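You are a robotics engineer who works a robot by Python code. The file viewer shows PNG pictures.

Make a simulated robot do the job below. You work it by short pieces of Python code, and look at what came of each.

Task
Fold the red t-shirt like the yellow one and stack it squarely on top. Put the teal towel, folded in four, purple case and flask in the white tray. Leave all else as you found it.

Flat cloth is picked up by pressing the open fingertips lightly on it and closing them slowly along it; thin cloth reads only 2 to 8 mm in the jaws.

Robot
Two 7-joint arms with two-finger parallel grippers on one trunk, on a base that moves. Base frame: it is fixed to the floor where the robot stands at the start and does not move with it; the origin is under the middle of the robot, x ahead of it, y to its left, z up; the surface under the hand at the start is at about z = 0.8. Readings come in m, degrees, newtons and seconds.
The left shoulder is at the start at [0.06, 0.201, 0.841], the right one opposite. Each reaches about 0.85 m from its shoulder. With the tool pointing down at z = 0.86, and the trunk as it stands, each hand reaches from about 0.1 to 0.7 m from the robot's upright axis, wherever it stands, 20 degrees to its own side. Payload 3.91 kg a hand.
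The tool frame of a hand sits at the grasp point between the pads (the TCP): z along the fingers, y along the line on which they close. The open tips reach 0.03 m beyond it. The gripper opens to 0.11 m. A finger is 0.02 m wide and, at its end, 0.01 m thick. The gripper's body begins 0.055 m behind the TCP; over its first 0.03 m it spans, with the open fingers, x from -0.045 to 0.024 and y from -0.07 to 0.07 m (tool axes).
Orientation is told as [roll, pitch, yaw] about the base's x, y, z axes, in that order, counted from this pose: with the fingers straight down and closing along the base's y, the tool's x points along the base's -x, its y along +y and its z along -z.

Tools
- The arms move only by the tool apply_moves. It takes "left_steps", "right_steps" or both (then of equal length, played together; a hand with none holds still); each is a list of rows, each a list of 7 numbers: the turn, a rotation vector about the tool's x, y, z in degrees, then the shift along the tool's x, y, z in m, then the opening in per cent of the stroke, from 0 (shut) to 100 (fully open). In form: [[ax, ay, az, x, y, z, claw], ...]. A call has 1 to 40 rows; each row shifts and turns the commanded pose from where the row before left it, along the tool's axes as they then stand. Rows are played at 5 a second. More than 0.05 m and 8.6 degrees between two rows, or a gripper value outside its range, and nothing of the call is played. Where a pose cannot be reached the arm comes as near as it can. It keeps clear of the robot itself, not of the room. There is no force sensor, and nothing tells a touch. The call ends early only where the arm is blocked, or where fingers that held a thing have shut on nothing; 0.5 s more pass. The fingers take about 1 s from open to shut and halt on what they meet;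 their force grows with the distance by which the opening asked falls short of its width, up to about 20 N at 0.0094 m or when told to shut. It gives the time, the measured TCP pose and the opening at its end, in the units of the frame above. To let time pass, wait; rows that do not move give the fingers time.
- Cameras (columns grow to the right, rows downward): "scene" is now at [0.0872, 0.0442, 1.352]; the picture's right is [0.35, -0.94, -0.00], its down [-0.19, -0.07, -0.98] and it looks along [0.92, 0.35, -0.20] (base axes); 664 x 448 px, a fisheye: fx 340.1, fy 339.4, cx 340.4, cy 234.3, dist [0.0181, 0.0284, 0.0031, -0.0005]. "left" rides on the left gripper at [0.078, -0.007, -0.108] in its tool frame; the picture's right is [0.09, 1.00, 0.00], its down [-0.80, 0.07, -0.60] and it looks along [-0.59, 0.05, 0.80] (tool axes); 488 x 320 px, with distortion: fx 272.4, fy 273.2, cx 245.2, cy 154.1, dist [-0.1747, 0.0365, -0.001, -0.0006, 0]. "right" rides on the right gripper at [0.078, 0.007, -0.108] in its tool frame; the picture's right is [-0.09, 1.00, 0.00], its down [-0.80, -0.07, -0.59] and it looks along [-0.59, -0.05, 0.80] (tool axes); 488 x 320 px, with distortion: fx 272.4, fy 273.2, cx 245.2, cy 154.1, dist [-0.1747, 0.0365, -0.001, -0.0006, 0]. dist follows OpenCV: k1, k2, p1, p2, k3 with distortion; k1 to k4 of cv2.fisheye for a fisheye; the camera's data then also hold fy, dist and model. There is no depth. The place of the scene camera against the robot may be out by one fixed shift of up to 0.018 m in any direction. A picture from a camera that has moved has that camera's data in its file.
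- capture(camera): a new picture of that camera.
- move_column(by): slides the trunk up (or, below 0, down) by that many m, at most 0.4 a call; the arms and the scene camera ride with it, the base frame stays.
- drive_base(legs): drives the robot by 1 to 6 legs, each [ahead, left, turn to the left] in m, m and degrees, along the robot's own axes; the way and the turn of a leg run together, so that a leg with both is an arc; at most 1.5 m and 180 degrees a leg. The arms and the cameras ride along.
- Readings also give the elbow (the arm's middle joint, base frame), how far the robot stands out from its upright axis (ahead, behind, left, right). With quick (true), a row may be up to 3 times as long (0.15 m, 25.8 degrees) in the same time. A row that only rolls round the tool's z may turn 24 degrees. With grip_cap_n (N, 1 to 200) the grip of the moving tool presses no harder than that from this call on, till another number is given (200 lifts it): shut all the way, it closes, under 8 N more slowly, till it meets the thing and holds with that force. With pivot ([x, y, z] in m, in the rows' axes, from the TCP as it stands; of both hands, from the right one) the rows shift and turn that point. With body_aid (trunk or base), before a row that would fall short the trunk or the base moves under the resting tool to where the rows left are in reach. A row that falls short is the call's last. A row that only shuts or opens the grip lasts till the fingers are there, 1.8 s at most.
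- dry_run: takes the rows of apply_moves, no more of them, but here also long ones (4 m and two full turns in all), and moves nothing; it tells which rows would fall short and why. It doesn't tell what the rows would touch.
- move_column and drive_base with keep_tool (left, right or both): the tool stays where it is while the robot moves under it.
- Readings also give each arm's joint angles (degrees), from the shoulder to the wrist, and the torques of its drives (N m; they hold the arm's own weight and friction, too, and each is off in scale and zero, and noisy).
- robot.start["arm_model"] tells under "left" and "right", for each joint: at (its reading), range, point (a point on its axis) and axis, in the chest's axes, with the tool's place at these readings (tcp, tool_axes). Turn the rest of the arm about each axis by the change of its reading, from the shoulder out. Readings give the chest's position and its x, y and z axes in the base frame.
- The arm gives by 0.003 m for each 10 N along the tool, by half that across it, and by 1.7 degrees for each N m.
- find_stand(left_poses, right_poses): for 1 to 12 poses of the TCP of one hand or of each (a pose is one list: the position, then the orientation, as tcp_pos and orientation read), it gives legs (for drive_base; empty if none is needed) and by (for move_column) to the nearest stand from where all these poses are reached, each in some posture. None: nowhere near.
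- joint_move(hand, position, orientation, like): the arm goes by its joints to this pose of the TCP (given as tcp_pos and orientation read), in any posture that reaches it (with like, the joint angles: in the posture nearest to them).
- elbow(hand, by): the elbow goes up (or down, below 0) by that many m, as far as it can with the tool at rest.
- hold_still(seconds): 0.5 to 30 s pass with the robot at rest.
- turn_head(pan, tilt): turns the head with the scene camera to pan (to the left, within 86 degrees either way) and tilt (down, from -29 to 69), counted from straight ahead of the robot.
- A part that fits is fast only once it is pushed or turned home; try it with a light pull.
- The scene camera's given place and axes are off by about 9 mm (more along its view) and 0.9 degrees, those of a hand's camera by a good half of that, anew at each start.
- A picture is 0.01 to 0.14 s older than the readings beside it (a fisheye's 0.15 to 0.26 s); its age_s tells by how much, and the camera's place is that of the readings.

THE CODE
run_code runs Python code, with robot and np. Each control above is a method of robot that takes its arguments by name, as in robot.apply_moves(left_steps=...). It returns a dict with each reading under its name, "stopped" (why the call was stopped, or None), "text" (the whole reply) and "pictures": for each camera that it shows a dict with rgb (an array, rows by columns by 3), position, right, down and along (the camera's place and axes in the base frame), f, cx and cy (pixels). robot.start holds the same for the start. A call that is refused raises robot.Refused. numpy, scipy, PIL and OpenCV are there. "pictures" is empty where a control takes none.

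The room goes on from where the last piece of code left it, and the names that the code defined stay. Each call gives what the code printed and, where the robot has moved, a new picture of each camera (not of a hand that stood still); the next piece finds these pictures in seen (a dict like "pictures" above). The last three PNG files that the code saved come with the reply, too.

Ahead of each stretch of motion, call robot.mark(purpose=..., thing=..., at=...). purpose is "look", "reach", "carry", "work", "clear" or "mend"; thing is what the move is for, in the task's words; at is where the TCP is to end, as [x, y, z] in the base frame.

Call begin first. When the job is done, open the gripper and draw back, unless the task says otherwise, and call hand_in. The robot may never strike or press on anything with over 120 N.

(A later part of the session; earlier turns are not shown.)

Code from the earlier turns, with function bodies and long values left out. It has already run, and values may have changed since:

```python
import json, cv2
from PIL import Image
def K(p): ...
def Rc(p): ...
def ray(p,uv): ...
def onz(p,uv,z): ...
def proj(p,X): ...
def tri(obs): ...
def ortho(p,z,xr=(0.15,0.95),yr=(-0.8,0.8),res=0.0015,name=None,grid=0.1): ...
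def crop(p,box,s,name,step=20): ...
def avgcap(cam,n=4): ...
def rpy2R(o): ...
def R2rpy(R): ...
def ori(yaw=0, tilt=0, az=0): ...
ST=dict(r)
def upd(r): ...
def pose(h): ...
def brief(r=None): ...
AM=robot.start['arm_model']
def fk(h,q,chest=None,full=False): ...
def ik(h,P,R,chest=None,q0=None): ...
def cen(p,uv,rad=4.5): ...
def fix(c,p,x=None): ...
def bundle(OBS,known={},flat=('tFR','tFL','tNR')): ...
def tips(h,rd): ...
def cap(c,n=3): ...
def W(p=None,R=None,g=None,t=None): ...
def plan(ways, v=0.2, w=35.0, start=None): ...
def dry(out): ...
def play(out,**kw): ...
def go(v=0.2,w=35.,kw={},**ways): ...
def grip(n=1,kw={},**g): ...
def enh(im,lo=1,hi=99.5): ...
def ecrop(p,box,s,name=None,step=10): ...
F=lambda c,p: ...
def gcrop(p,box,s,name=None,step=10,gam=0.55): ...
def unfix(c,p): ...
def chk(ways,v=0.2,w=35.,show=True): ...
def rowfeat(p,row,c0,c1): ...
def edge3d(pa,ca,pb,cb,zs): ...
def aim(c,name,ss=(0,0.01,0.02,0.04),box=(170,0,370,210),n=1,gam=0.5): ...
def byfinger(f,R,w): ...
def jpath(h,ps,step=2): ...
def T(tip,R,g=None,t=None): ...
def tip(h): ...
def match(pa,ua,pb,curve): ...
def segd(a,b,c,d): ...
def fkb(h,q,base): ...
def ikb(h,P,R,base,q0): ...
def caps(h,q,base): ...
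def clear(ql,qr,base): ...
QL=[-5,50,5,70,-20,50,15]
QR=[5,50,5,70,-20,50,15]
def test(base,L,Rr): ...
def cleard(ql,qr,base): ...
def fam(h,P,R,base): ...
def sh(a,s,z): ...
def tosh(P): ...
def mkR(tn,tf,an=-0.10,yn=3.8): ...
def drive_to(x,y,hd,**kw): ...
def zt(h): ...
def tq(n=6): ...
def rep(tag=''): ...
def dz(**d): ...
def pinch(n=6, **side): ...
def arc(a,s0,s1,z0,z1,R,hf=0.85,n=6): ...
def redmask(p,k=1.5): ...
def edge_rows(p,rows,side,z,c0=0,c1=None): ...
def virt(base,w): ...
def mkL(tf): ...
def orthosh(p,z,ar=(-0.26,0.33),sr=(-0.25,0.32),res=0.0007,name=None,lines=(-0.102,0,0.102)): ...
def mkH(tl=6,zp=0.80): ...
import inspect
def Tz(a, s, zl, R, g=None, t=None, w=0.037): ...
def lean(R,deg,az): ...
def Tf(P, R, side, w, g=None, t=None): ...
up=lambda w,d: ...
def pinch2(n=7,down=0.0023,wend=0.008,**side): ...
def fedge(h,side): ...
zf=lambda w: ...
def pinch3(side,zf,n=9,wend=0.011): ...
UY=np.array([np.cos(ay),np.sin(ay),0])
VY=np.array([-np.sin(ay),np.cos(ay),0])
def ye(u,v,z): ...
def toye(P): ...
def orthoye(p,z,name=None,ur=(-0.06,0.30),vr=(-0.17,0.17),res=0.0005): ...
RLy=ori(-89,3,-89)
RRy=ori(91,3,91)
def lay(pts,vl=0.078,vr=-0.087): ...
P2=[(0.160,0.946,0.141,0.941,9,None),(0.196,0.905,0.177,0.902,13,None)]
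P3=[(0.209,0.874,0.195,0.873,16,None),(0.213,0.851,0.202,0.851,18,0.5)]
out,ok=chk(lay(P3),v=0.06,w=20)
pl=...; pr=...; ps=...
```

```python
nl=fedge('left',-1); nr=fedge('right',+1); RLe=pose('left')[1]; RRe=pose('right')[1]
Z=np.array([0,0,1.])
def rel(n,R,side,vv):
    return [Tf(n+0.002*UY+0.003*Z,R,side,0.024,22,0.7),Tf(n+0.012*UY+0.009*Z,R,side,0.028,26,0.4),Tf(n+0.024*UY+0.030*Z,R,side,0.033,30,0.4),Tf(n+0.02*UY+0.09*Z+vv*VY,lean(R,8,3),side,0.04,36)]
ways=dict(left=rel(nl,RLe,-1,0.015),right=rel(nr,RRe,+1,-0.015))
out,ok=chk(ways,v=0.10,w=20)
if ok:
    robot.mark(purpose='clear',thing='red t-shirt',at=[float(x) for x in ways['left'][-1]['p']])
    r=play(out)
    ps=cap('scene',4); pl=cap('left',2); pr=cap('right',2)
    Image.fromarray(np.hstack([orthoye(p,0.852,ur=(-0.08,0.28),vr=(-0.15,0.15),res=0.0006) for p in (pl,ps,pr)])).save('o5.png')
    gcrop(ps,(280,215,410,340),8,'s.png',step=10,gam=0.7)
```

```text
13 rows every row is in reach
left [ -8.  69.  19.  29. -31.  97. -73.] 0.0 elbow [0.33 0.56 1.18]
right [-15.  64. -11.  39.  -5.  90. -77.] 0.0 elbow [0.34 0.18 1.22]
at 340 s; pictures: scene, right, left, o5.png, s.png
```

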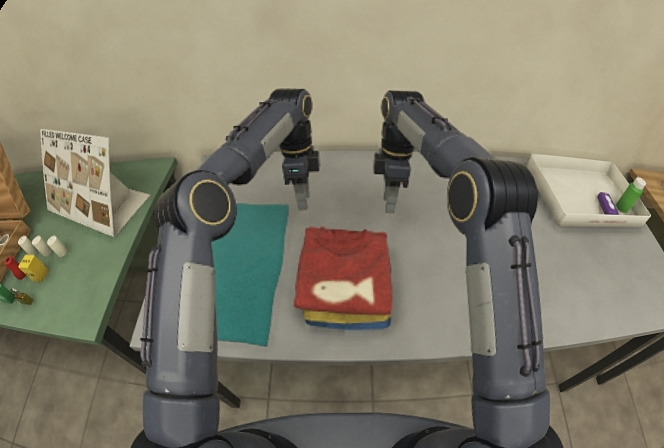

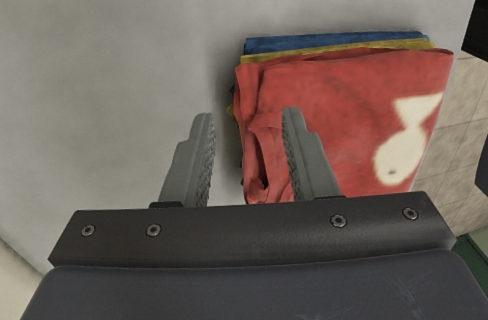

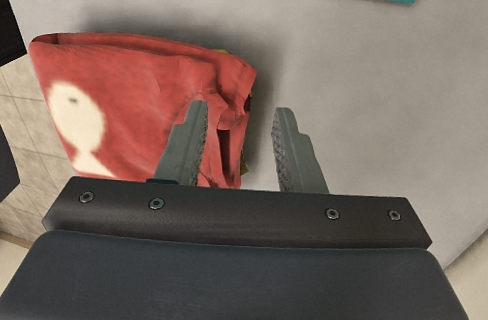

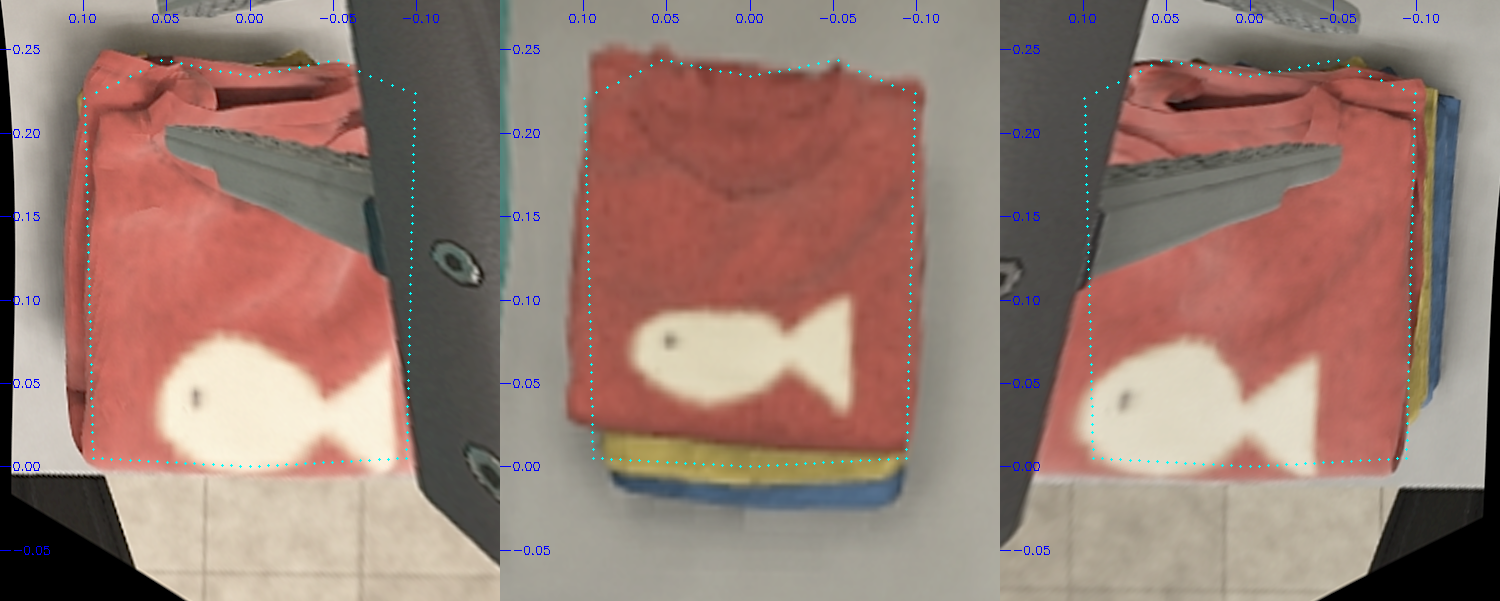

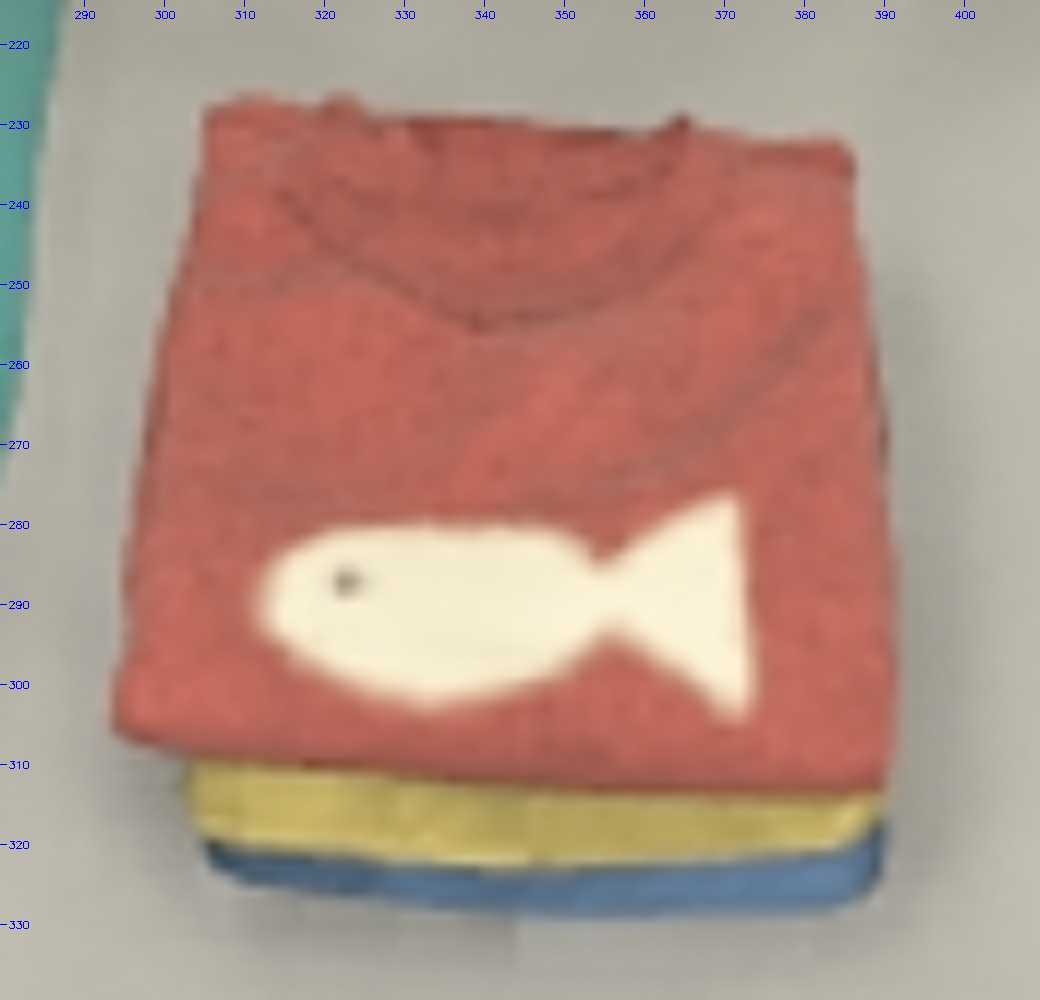

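```python
pl=cap('left',6); pr=cap('right',6); ps=cap('scene',6)
gcrop(pl,(20,20,280,200),5,'l.png',step=20,gam=0.65); gcrop(pr,(220,20,480,210),5,'r.png',step=20,gam=0.65)
def t3(n,*o):
    P,e=tri(list(o)); print(n,toye(P).round(3)[0],round(P[2],3),np.round(e,3))
t3('eye',(ps,(322.8,287.2)),(pl,(73,100)),(pr,(391,171)))
t3('tail far',(ps,(371.5,276)),(pr,(393,98)))
t3('tail near',(ps,(373,304.5)),(pr,(443,92)))
```

```text
eye [0.063 0.047] 0.874 [0.    0.001 0.001]
tail far [ 0.088 -0.058] 0.876 [0.001 0.001]
tail near [ 0.02  -0.055] 0.874 [0.001 0.001]
at 340 s; pictures: l.png, r.png
```

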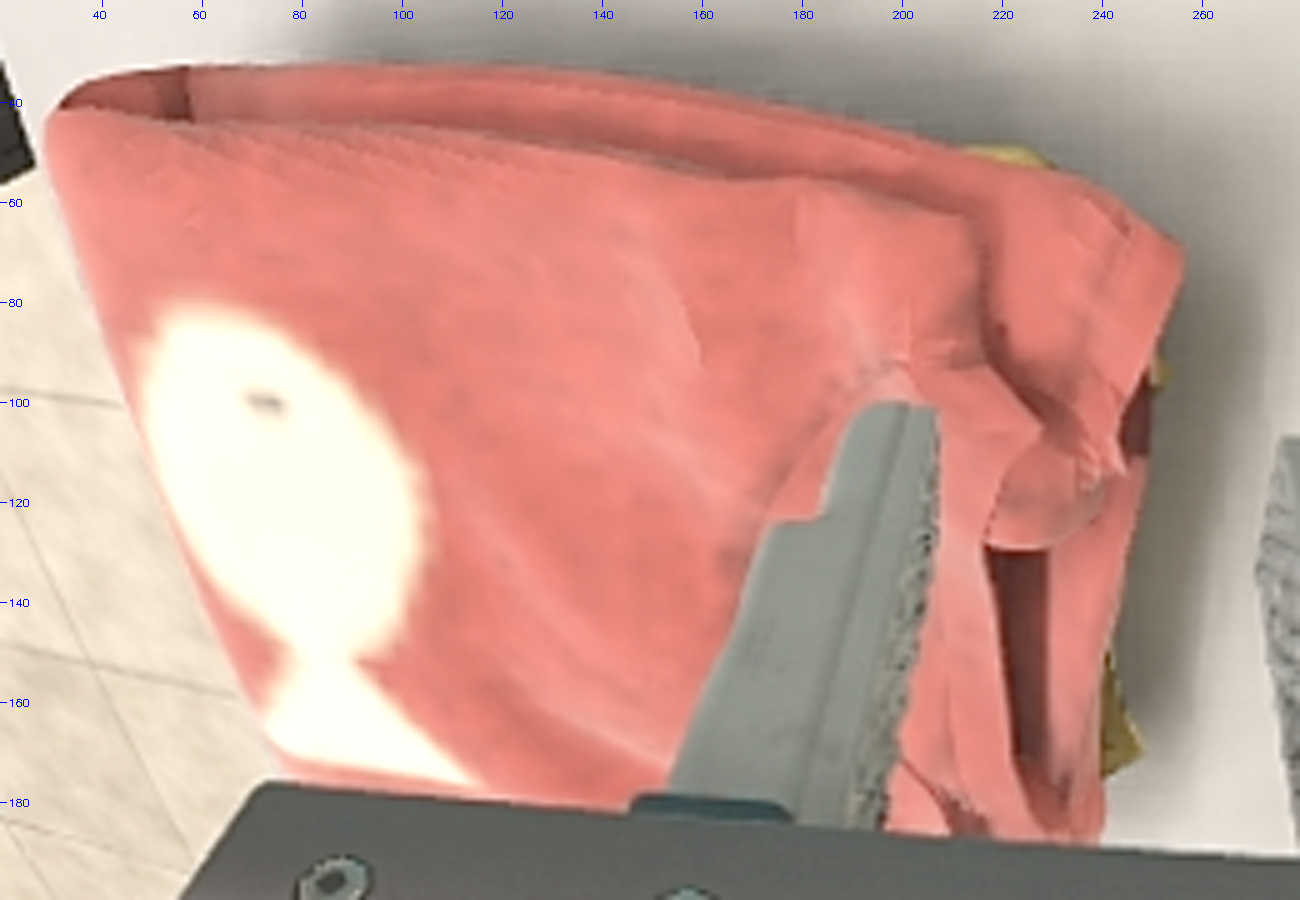

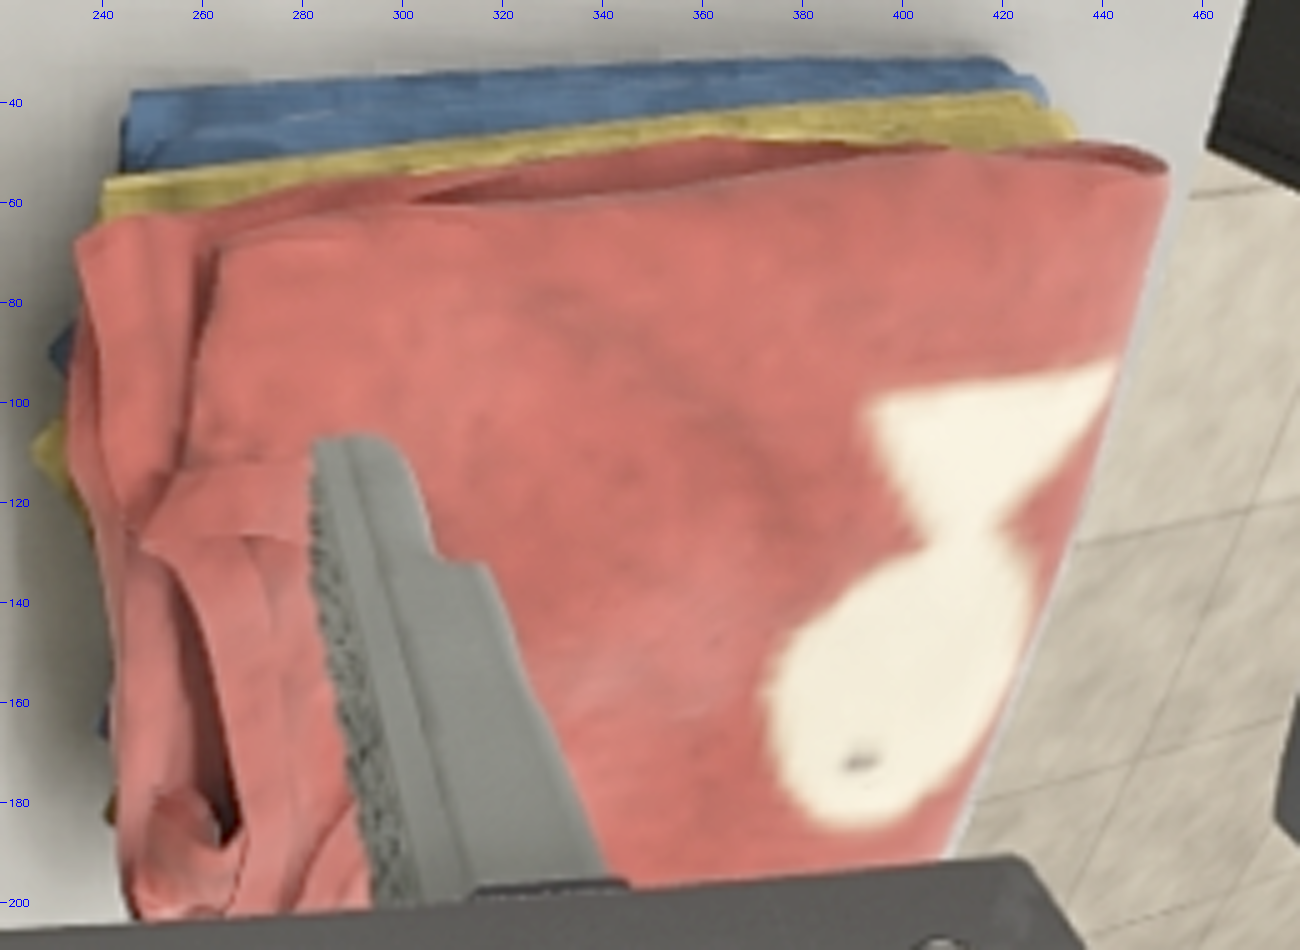

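```python
t3('hem L',(ps,(306,227.5)),(pl,(256,70))); t3('hem R',(ps,(386,233)),(pr,(234.5,68)))
t3('fold L',(ps,(293.7,304)),(pl,(29,43))); t3('fold R',(ps,(389.5,311)),(pr,(453,55)))
t3('collar R',(pr,(248,128)),(ps,(365,230)))
t3('collar L',(pl,(227,105)),(ps,(322,230)))
for z in (0.85,0.86,0.87):
    print(z,'L sh',toye(onz(pl,(213,62),z)).round(3),'L tip',toye(onz(pl,(227,105),z)).round(3),'R sh',toye(onz(pr,(264,70),z)).round(3),'R tip',toye(onz(pr,(248,128),z)).round(3),'back L',toye(onz(pl,(219,150),z)).round(3),'back R',toye(onz(pr,(264,162),z)).round(3))
t3('y tipR',(pl,(248,170)),(pr,(226,109)))
print(toye(onz(pr,(241,55),0.822)),toye(onz(pr,(246,38),0.808)))
```

```text
hem L [0.249 0.092] 0.854 [0.003 0.003]
hem R [ 0.232 -0.103] 0.85 [0.002 0.002]
fold L [0.025 0.106] 0.87 [0.001 0.001]
fold R [ 0.009 -0.09 ] 0.863 [0.001 0.001]
collar R [ 0.229 -0.05 ] 0.866 [0.002 0.002]
collar L [0.228 0.055] 0.864 [0.002 0.002]
0.85 L sh [[0.211 0.09 ]] L tip [[0.224 0.048]] R sh [[ 0.207 -0.095]] R tip [[ 0.228 -0.038]] back L [[ 0.216 -0.009]] back R [[0.215 0.01 ]]
0.86 L sh [[0.214 0.094]] L tip [[0.227 0.054]] R sh [[ 0.209 -0.099]] R tip [[ 0.229 -0.045]] back L [[ 0.219 -0.001]] back R [[0.217 0.001]]
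0.87 L sh [[0.216 0.098]] L tip [[0.229 0.06 ]] R sh [[ 0.211 -0.103]] R tip [[ 0.23  -0.052]] back L [[0.221 0.008]] back R [[ 0.219 -0.008]]
y tipR [ 0.247 -0.052] 0.828 [0.001 0.001]
[[ 0.2221 -0.1022]] [[ 0.2134 -0.1134]]
at 340 s; pictures: none, as the robot has not moved
```

```python
Image.fromarray(gcrop(ps,(80,190,300,440),5,step=20,gam=0.7)).save('s.png')
Image.fromarray(gcrop(ps,(520,140,664,240),7,step=10,gam=0.9)).save('t.png')
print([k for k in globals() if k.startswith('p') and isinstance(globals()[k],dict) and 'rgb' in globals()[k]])
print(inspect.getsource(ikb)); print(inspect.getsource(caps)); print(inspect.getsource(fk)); print(QL,QR)
for h in ('left','right'): print(h,np.array(AM[h]['point']).round(3).tolist())
```

```text
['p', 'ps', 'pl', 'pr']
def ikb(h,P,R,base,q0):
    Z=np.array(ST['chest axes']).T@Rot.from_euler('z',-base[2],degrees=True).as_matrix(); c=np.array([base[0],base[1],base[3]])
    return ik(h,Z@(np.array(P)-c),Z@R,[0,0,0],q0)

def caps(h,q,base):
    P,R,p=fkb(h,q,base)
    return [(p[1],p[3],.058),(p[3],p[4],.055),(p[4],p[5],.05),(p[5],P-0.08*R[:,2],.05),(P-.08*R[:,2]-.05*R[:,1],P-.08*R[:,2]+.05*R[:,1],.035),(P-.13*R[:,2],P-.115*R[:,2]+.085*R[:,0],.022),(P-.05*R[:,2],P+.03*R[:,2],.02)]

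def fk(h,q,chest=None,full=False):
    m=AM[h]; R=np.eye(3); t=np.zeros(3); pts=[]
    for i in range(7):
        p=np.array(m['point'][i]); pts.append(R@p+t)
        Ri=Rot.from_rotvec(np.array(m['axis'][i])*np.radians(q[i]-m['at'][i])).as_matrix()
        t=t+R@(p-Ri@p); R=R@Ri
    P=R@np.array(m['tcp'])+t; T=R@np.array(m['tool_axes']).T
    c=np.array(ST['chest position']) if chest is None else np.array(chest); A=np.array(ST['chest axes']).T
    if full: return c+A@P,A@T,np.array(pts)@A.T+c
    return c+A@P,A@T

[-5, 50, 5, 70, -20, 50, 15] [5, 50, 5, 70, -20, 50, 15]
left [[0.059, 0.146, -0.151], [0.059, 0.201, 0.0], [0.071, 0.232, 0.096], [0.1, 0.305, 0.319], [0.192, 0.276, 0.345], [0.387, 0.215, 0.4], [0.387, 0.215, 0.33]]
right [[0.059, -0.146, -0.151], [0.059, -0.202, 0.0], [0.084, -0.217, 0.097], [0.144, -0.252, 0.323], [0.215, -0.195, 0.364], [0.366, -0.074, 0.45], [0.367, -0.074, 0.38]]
at 340 s; pictures: s.png, t.png
```

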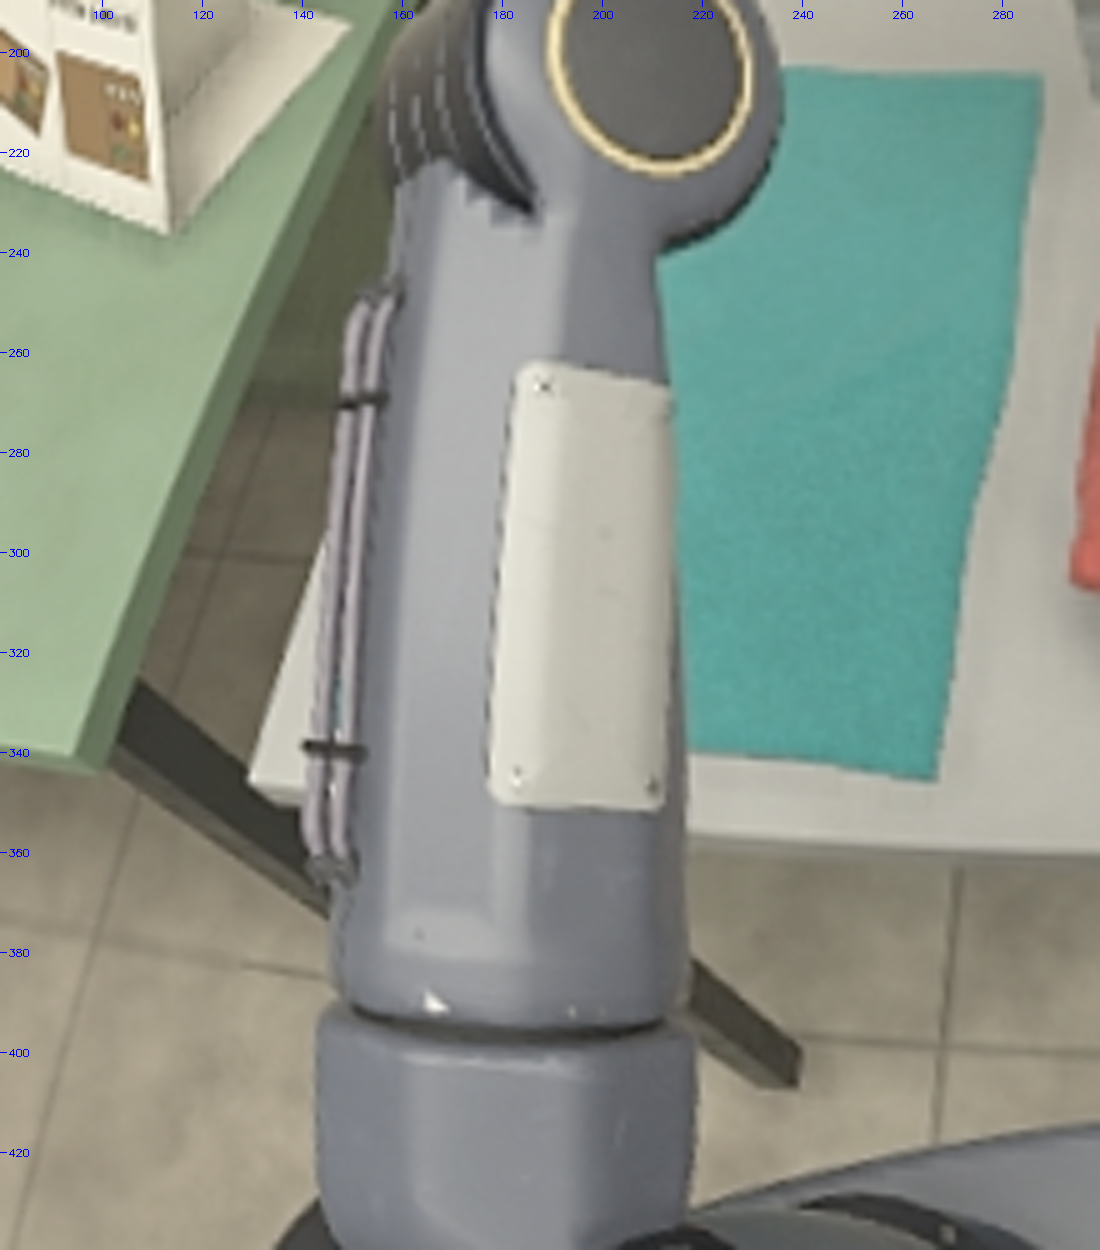

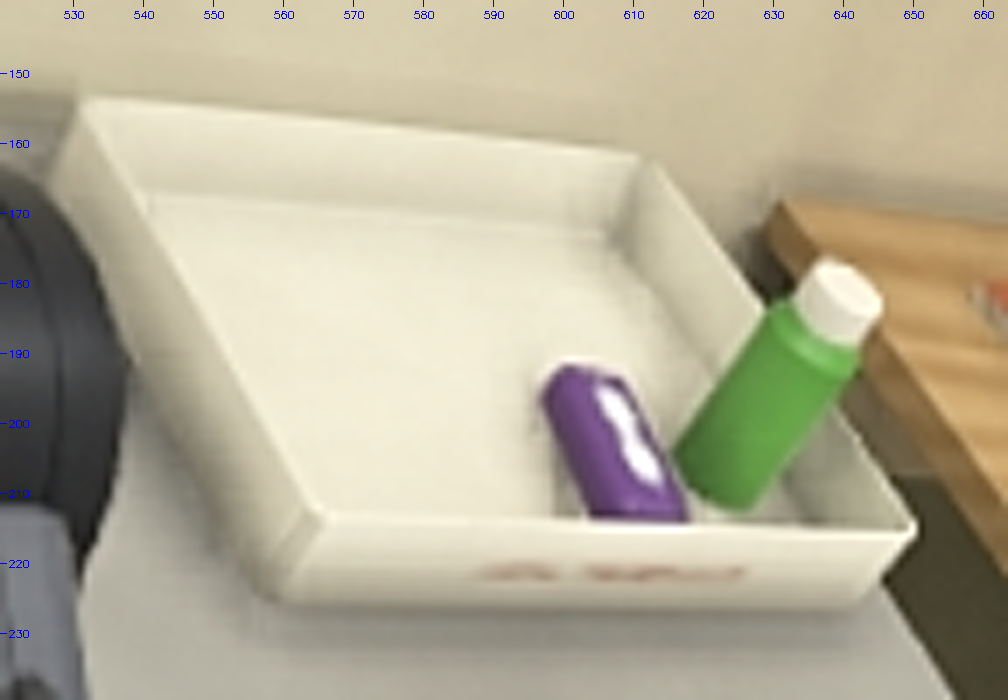

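```python
for n,uv in dict(FL=(192,205),FR=(288.3,204.3),NR=(267,345.5),NL=(147,334),tableNL=(129.5,345)).items(): print(n,onz(ps,uv,0.802).round(3))
print('leg',onz(ps,(232,407),0).round(3),onz(ps,(239.5,407),0).round(3),onz(ps,(240,400),0).round(3))
print('green corner',onz(ps,(94,341),0.8).round(3))
def tst(base,L,Rr):
    ql,qr=np.array(ST['left_joint angles']),np.array(ST['right_joint angles']); 
    for (pl_,Rl),(pr_,R_) in zip(L,Rr):
        ql,el=ikb('left',np.array(pl_)-.03*Rl[:,2],Rl,base,ql); qr,er=ikb('right',np.array(pr_)-.03*R_[:,2],R_,base,qr)
        print('  cl',clear(ql,qr,base),el,er,ql,qr)
Rn0=lean(ori(1.5),5,-88.5); Rf0=lean(lean(ori(1.5),10,1.5),5,-88.5)
Rn1=lean(ori(1.5),8,91.5); Rf1=lean(lean(ori(1.5),5,1.5),8,91.5)
for b in [(0.05,0.46,50,1.05),(0.05,0.48,40,1.05),(0.04,0.50,55,1.05)]:
    print(b); tst(b,[((0.30,0.81,0.803),Rn0),((0.305,0.67,0.90),ori(1.5)),((0.31,0.55,0.81),Rn1)],[((0.695,0.815,0.803),Rf0),((0.70,0.675,0.90),lean(ori(1.5),5,0)),((0.705,0.555,0.81),Rf1)])
```

```text
FL [[0.714 0.831 0.802]]
FR [[0.723 0.528 0.802]]
NR [[0.298 0.518 0.802]]
NL [[0.291 0.817 0.802]]
tableNL [[0.256 0.856 0.802]]
leg [[0.284 0.833 0.   ]] [[0.289 0.799 0.   ]] [[0.321 0.802 0.   ]]
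green corner [[0.249 0.968 0.8  ]]
(0.05, 0.46, 50, 1.05)
  cl 0.145 0.0 0.0 [-22.  52.  -3. 101. -19.  39. -12.] [ -9.  77. -39.  37.   8.  66.  44.]
  cl 0.094 0.0 0.0 [-47.  41.  -1. 108. -18.  47.  11.] [ -9.  49. -39.  69.   7.  59.  28.]
  cl 0.022 0.0 0.0 [-70.  60.  -5. 105. -18.  37.  33.] [ 11.  42. -29.  88.  14.  36.   6.]
(0.05, 0.48, 40, 1.05)
  cl 0.151 0.0 0.0 [-21.  45. -10. 111. -15.  32. -12.] [-12.  85. -30.  23.  -0.  73.  46.]
  cl 0.108 0.0 0.0 [-49.  36.  -8. 115. -14.  44.  15.] [-12.  53. -29.  62.   0.  62.  32.]
  cl 0.036 0.0 0.0 [-71.  59. -10. 109. -12.  35.  36.] [  6.  46. -22.  83.   5.  38.  14.]
(0.04, 0.5, 55, 1.05)
  cl 0.114 0.0 0.0 [-31.  56.  -1.  98. -18.  40.  -7.] [ -8.  70. -49.  55.  17.  57.  35.]
  cl 0.053 0.0 0.0 [-54.  46.   1. 103. -16.  49.  14.] [ -7.  44. -50.  77.  15.  56.  17.]
  cl -0.029 0.0 0.0 [-76.  64.  -2.  98. -16.  42.  34.] [ 17.  39. -37.  91.  26.  37.  -9.]
at 340 s; pictures: none, as the robot has not moved
```

```python
OT=np.array([0.5065,0.6735,0]); at_=np.radians(1.6); UT=np.array([np.cos(at_),np.sin(at_),0]); VT=np.array([-np.sin(at_),np.cos(at_),0])
def tw(a,s,z): return OT+a*UT+s*VT+[0,0,z]
def totw(P): P=np.array(P,float).reshape(-1,3); return np.c_[(P-OT)@UT,(P-OT)@VT]
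def orthotw(p,z,ar=(-0.26,0.26),sr=(-0.2,0.2),res=0.0007,name=None,step=0.05):
    A,S_=np.meshgrid(np.arange(ar[1],ar[0],-res),np.arange(sr[1],sr[0],-res),indexing='ij')
    P=OT+A.reshape(-1,1)*UT+S_.reshape(-1,1)*VT+[0,0,z]; u=proj(p,P).astype(np.float32)
    im=cv2.remap(np.ascontiguousarray(p['rgb']),u[:,0].reshape(A.shape),u[:,1].reshape(A.shape),cv2.INTER_CUBIC)
    im=((im/255.)**0.8*255).astype(np.uint8); ov=im.copy()
    for a in np.arange(np.ceil(ar[0]/step)*step,ar[1],step):
        r_=int(round((ar[1]-a)/res)); cv2.line(ov,(0,r_),(im.shape[1],r_),(0,0,0),1)
    for s in np.arange(np.ceil(sr[0]/step)*step,sr[1],step):
        c=int(round((sr[1]-s)/res)); cv2.line(ov,(c,0),(c,im.shape[0]),(0,0,0),1)
    im=cv2.addWeighted(im,0.8,ov,0.2,0)
    for a in np.arange(np.ceil(ar[0]/step)*step,ar[1],step): cv2.putText(im,'%.2f'%a,(2,int(round((ar[1]-a)/res))-2),0,0.4,(255,0,0),1)
    for s in np.arange(np.ceil(sr[0]/step)*step,sr[1],step): cv2.putText(im,'%.2f'%s,(int(round((sr[1]-s)/res))+2,12),0,0.4,(255,0,0),1)
    if name: Image.fromarray(im).save(name)
    return im
Rn0=lean(ori(1.6),4,-88.4); Rf0=lean(lean(ori(181.6),10,1.6),4,-88.4)
B1=(0.05,0.47,45)
wn=T(tw(-0.198,0.140,0.803),Rn0,29); wf=T(tw(0.198,0.140,0.804),Rf0,29)
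out,ok=chk(dict(left=[virt(B1,wn)],right=[virt(B1,wf)]))
if ok:
    robot.mark(purpose='reach',thing='teal towel',at=[float(x) for x in wn['p']])
    r=drive_to(*B1); brief(r)
    ways=dict(left=[up(wn,0.04)],right=[up(wf,0.04)])
    out,ok=chk(ways,v=0.16,w=40)
    if ok and not r['stopped']:
        play(out); rep()
        ps=cap('scene',3); pl=cap('left',3); pr=cap('right',3)
        Image.fromarray(np.hstack([orthotw(pl,0.802,(-0.26,-0.12),(0.07,0.21),0.0002,step=0.02),orthotw(pr,0.802,(0.12,0.26),(0.07,0.21),0.0002,step=0.02)])).save('h.png')
```

```text
10 rows every row is in reach
left [-17.  49.   1. 106. -27.  37.  -2.] 0.0 elbow [0.27 0.56 1.28]
right [  -5.   79.  -12.   28.  -19.   70. -129.] 0.0 elbow [0.37 0.16 1.12]
left [0.4389, 0.9772, 0.9676] [-10.2, -3.5, -47.1] w 0.039 q [-7.9, 68.9, 19.0, 30.6, -30.6, 96.8, -72.3]
right [0.5686, 0.8276, 0.9679] [10.1, -2.6, 131.8] w 0.039 q [-14.7, 63.3, -10.7, 39.6, -5.4, 90.1, -76.6]
t 342.9 base [0.0464, 0.4696, 44.6] chest [0.0497, 0.473, 1.0511]
10 rows every row is in reach
left [-16.  43.   4. 106. -27.  43.  -1.] 0.0 elbow [0.09 0.83 1.3 ]
right [  -6.   76.  -12.   28.  -19.   74. -130.] 0.0 elbow [0.46 0.6  1.14]
 l z=0.8417 tq=[-4.2, -12.47, 2.31, -3.45, 0.0, 0.07] r z=0.8424 tq=[-7.45, -20.58, 0.33, -5.76, -0.21, -0.03]
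at 346 s; pictures: scene, right, left, h.png
```

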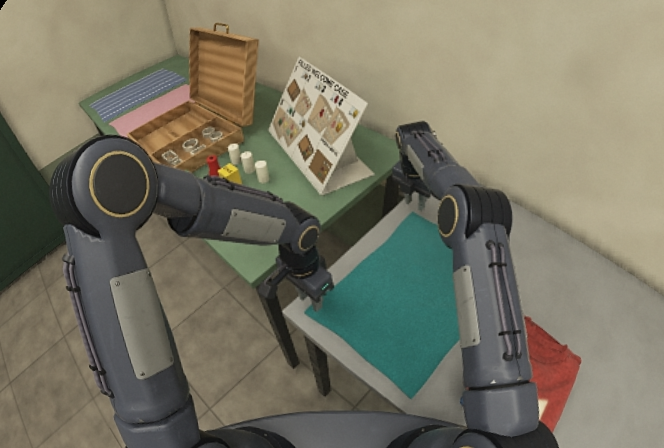

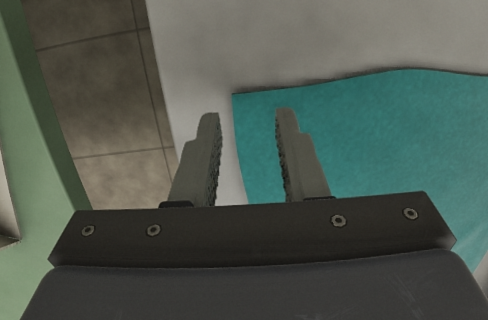

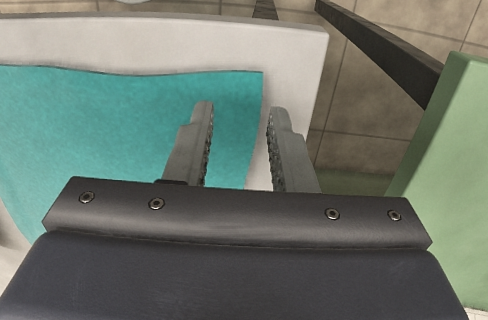

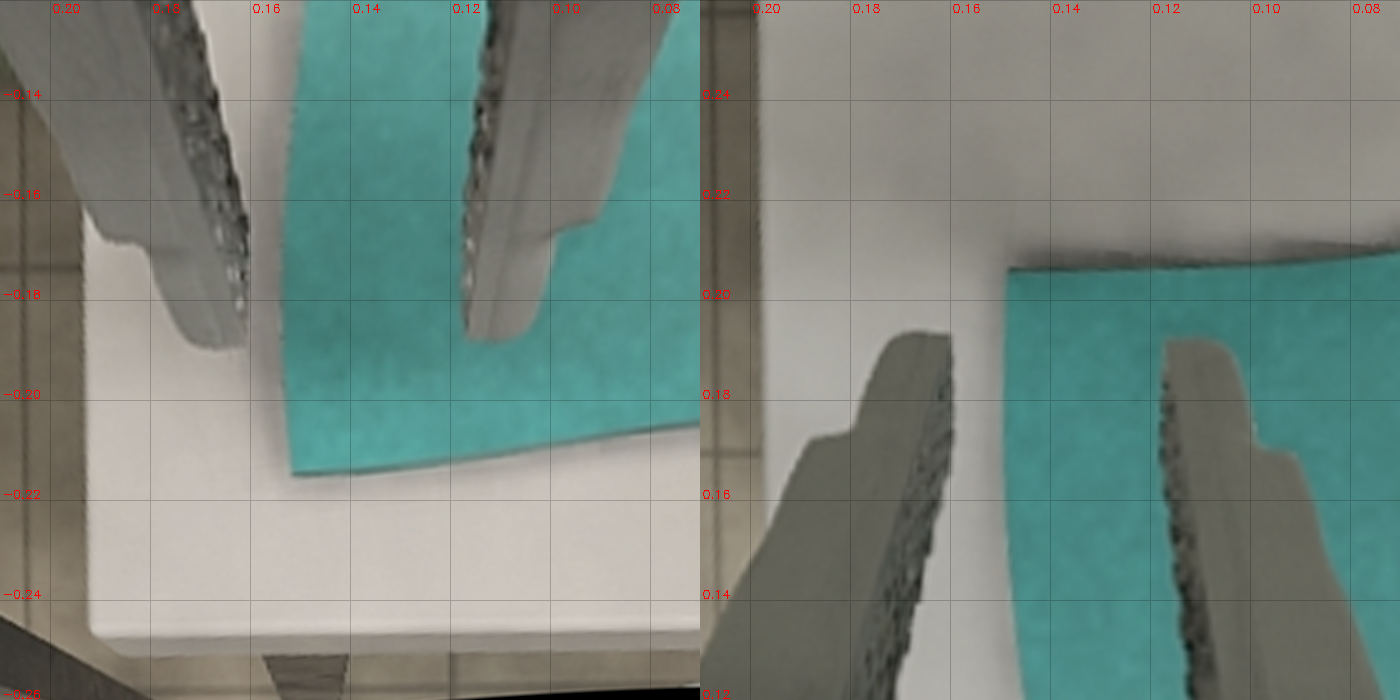

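```python
def Tlow(P,R,w,g=None,t=None):
    lo=min((R@[sx*.01,sy*w/2,0])[2] for sx in (1,-1) for sy in (1,-1))
    return T(np.array(P)-[0,0,lo],R,g,t)
wn=Tlow(tw(-0.201,0.1415,0.7998),Rn0,0.032,29,0.5); wf=Tlow(tw(0.194,0.1385,0.7992),Rf0,0.032,29,0.5)
ways=dict(left=[up(wn,0.012),wn],right=[up(wf,0.012),wf])
out,ok=chk(ways,v=0.08)
if ok:
    play(out); rep('down'); print(totw(fedge('left',1)),totw(fedge('left',-1)),totw(fedge('right',-1)),totw(fedge('right',1)))
    pl=cap('left',2); pr=cap('right',2)
    Image.fromarray(np.hstack([gcrop(pl,(190,50,320,200),5,gam=0.8),gcrop(pr,(180,60,310,210),5,gam=0.8)])).save('h.png')
```

```text
7 rows every row is in reach
left [-14.  48.   3. 107. -31.  37.   1.] 0.0 elbow [0.11 0.84 1.28]
right [  -5.   78.  -10.   30.  -21.   69. -128.] 0.0 elbow [0.47 0.6  1.13]
down l z=0.8011 tq=[-3.36, -11.56, 1.94, -2.52, -0.02, 0.14] r z=0.8013 tq=[-7.12, -18.16, 0.75, -5.03, -0.02, -0.21]
[[-0.2005  0.1576]] [[-0.2003  0.1252]] [[0.1941 0.1546]] [[0.1942 0.123 ]]
at 348 s; pictures: scene, right, left, h.png
```

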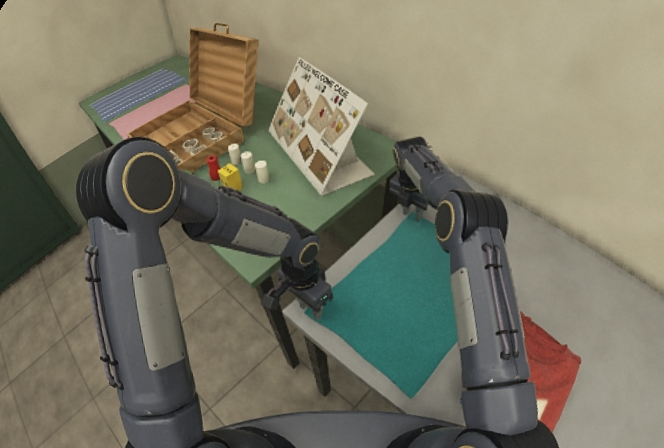

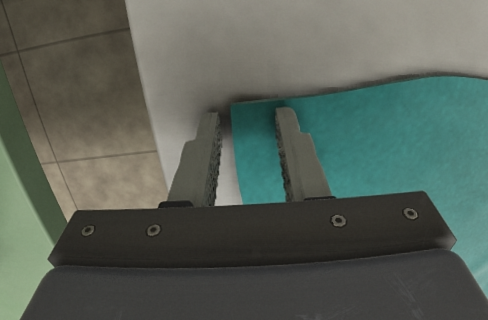

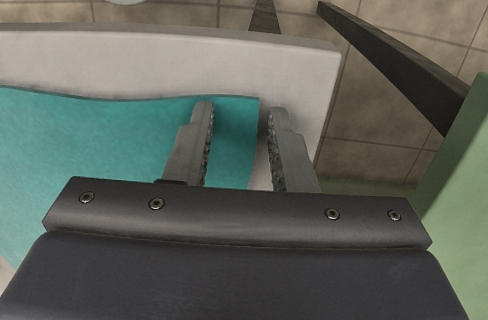

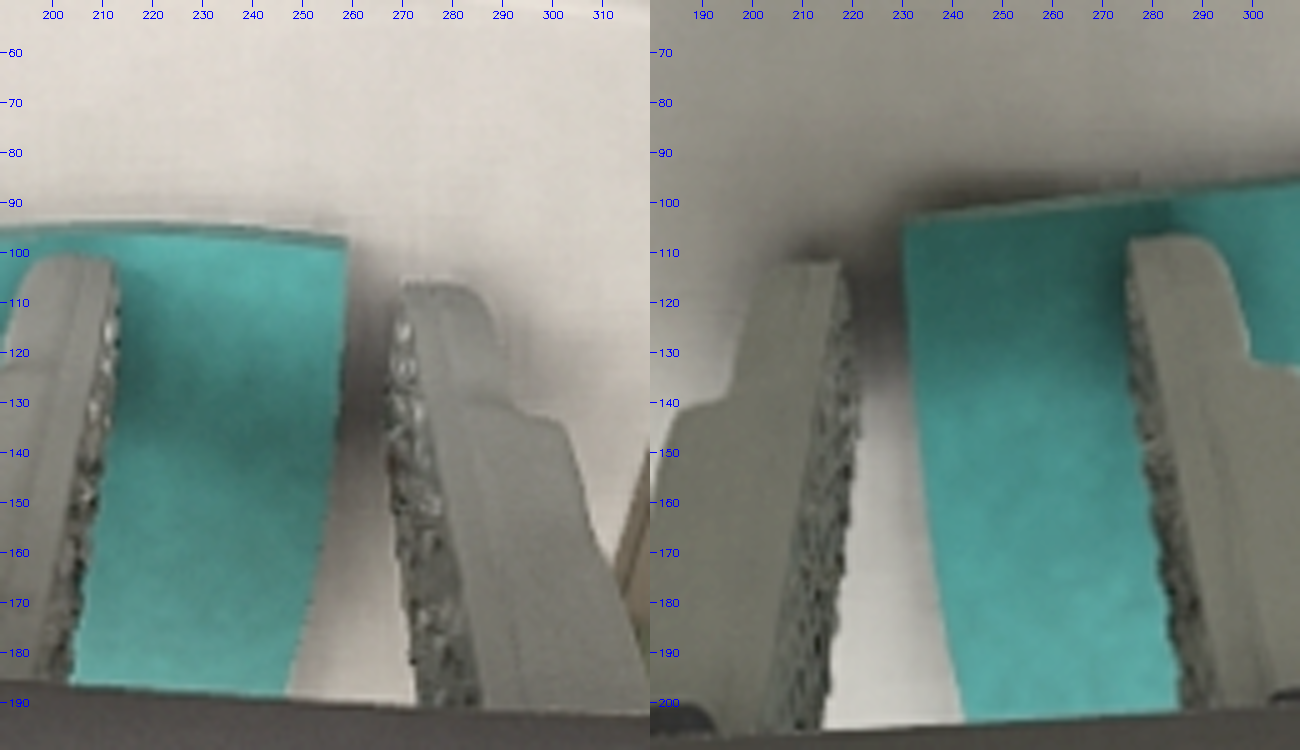

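```python
robot.mark(purpose='work',thing='teal towel',at=[float(x) for x in tw(-0.2,-0.125,0.84)])
r=pinch2(n=6,down=0.0010,wend=0.004,left=-1,right=+1); rep('shut'); print(ST['left_grip_width'],ST['right_grip_width'],totw(tip('left')),totw(tip('right')))
pl=cap('left',1); pr=cap('right',1)
Image.fromarray(np.hstack([gcrop(pl,(180,50,310,200),5,gam=0.8),gcrop(pr,(180,60,310,210),5,gam=0.8)])).save('h.png')
```

```text
shut l z=0.8029 tq=[-3.77, -10.71, 1.9, -1.35, 0.12, 0.27] r z=0.8030 tq=[-5.11, -17.77, -0.18, -3.93, -0.44, -0.01]
0.0073 0.0052 [[-0.1997  0.1273]] [[0.1935 0.1259]]
at 350 s; pictures: scene, right, left, h.png
```

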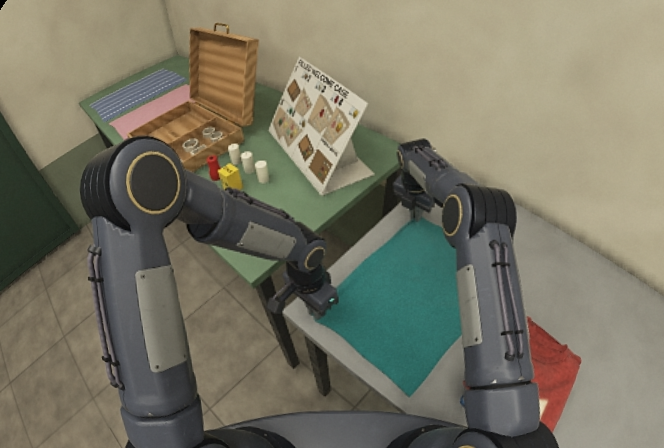

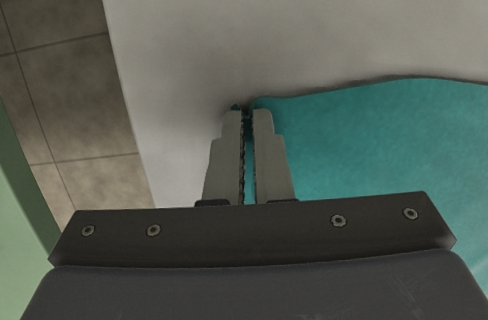

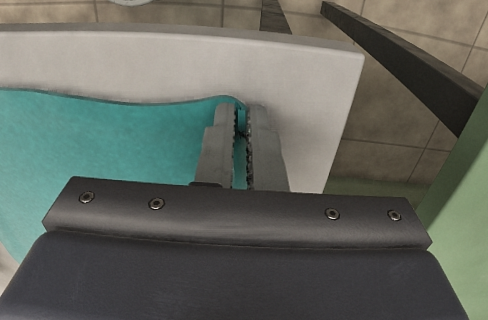

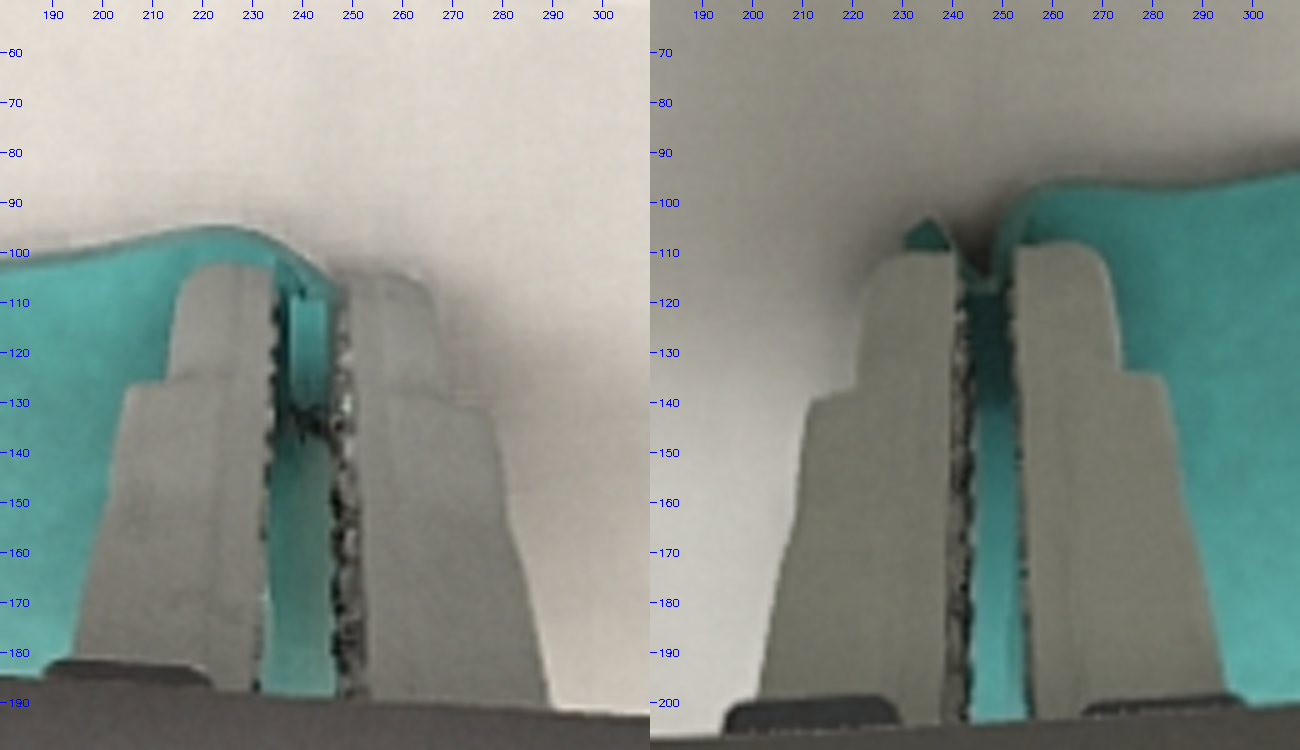

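```python
def Rn_(t): return lean(ori(1.6),t,91.6)
def Rf_(t,l): return lean(lean(ori(181.6),l,1.6),t,91.6)
A1=[(0.113,0.842,-3,10),(0.075,0.885,-1,9),(0.0,0.912,2,7),(-0.07,0.888,6,6),(-0.105,0.848,9,6)]
def fold1(A): return dict(left=[T(tw(-0.2015,s,z),Rn_(t)) for s,z,t,l in A],right=[T(tw(0.1955,s-0.001,z),Rf_(t,l)) for s,z,t,l in A])
ways=fold1(A1+[(-0.12,0.815,10,6)])
out,ok=chk(ways,v=0.12,w=25)
c=ST['chest position']; b=(c[0],c[1],np.degrees(np.arctan2(ST['chest axes'][0][1],ST['chest axes'][0][0])),c[2])
tst(b,[(w['p']+.03*w['R'][:,2],w['R']) for w in ways['left']],[(w['p']+.03*w['R'][:,2],w['R']) for w in ways['right']])
```

```text
17 rows left hand would fall short: row 17 (row 17: the arm would meet the robot's body; short by 0.004 m and 0.0 degrees; the last pose is in reach with the trunk moved by -0.3 m; with body_aid the robot looks for a place from which the rows are in reach)
left [-63.  59.   3. 107. -32.  42.  50.] 0.0 elbow [0.17 0.62 1.3 ]
right [  22.   41.   -4.   87.  -13.   36. -154.] 0.0 elbow [0.49 0.39 1.26]
  cl 0.171 0.0 0.0 [-20.  43.   4. 109. -29.  41.   5.] [  -5.   69.  -10.   42.  -21.   66. -129.]
  cl 0.17 0.0 0.0 [-27.  38.   6. 111. -27.  46.  11.] [  -4.   58.  -10.   53.  -21.   64. -131.]
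  cl 0.129 0.0 0.0 [-40.  37.   8. 111. -27.  50.  24.] [   1.   45.   -9.   67.  -19.   59. -137.]
  cl 0.074 0.0 0.0 [-53.  45.   7. 110. -28.  49.  38.] [  11.   39.   -7.   79.  -16.   50. -145.]
  cl 0.042 0.0 0.0 [-60.  53.   5. 108. -30.  45.  46.] [  18.   39.   -5.   85.  -14.   41. -151.]
  cl 0.037 0.0 0.0 [-63.  59.   3. 107. -31.  42.  50.] [  22.   41.   -4.   87.  -13.   36. -154.]
at 350 s; pictures: scene
```

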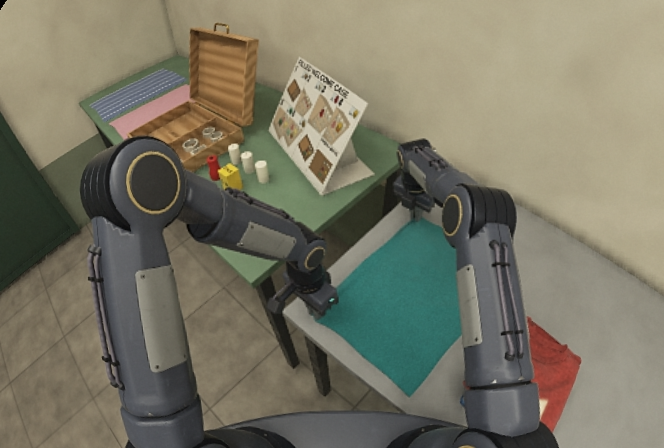

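```python
out,ok=chk(fold1([(0.116,0.840,-3,10),(0.088,0.878,-1,9),(0.05,0.902,1,8)]),v=0.11,w=25,show=False)
if ok:
    r=play(out); print(ST['left_grip_width'],ST['right_grip_width'])
    if not r['stopped'] and min(ST['left_grip_width'],ST['right_grip_width'])>0.001:
        c=np.array(ST['chest position'][:2])-0.10*VT[:2]; hd=np.degrees(np.arctan2(ST['chest axes'][0][1],ST['chest axes'][0][0]))
        r=drive_to(c[0],c[1],hd); brief(r); print(totw(tip('left')),totw(tip('right')))
    ps=cap('scene',3); pl=cap('left',2); pr=cap('right',2)
```

```text
9 rows every row is in reach
0.0034 0.0047
left [0.3071, 0.6188, 0.9294] [0.9, 0.0, 1.7] w 0.0034 q [-32.9, 36.4, 5.7, 111.6, -27.4, 48.2, 16.4]
right [0.7004, 0.6285, 0.929] [-1.1, 7.7, -178.3] w 0.0047 q [-1.7, 52.5, -8.1, 58.6, -20.0, 62.4, -133.1]
t 357.9 base [0.0536, 0.3743, 44.1] chest [0.053, 0.3734, 1.0511]
[[-0.2009 -0.0486]] [[ 0.1966 -0.0498]]
at 358 s; pictures: scene, right, left
```

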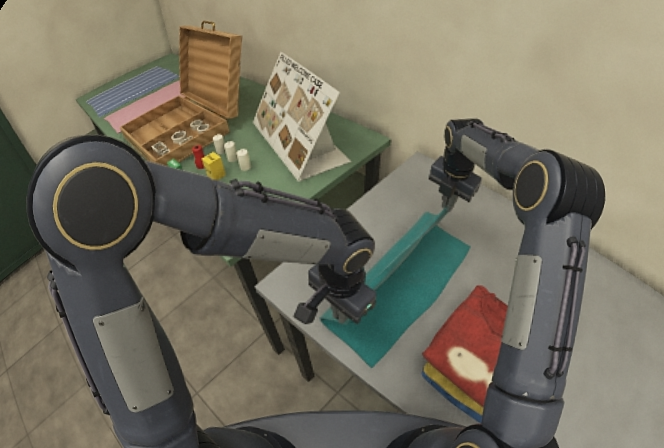

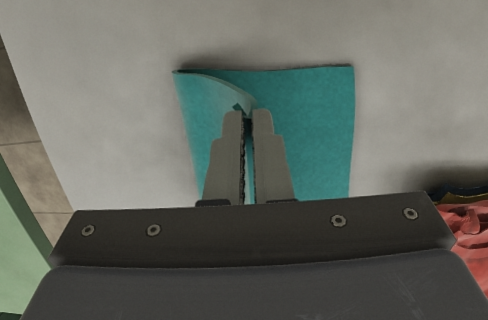

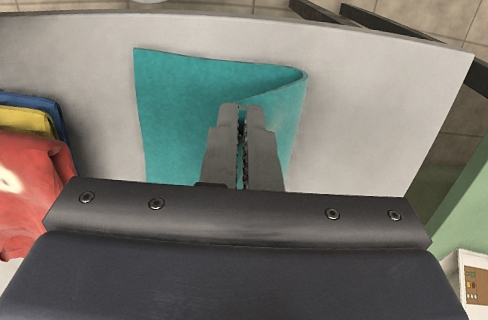

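```python
print('NR',totw(onz(pl,(134,48),0.803)),'FR',totw(onz(pr,(352,65),0.803)))
out,ok=chk(fold1([(-0.088,0.872,6,7),(-0.112,0.835,10,7)]),v=0.09,w=25)
if ok:
    r=play(out); print(ST['left_grip_width'],ST['right_grip_width'],totw(tip('left')),totw(tip('right')))
    ps=cap('scene',3); pl=cap('left',2); pr=cap('right',2)
    Image.fromarray(np.hstack([gcrop(pl,(150,40,420,200),3,gam=0.8,step=20),gcrop(pr,(70,40,340,200),3,gam=0.8,step=20)])).save('h.png')
    orthotw(ps,0.806,name='o.png')
```

```text
NR [[-0.2123 -0.1431]] FR [[ 0.2084 -0.1415]]
8 rows every row is in reach
left [-51.  50.  -1. 113. -35.  39.  38.] 0.0 elbow [0.15 0.59 1.32]
right [  10.   47.   -4.   77.  -16.   41. -141.] 0.0 elbow [0.49 0.35 1.25]
0.0034 0.0047 [[-0.2013 -0.1125]] [[ 0.1954 -0.113 ]]
at 360 s; pictures: scene, right, left, h.png, o.png
```

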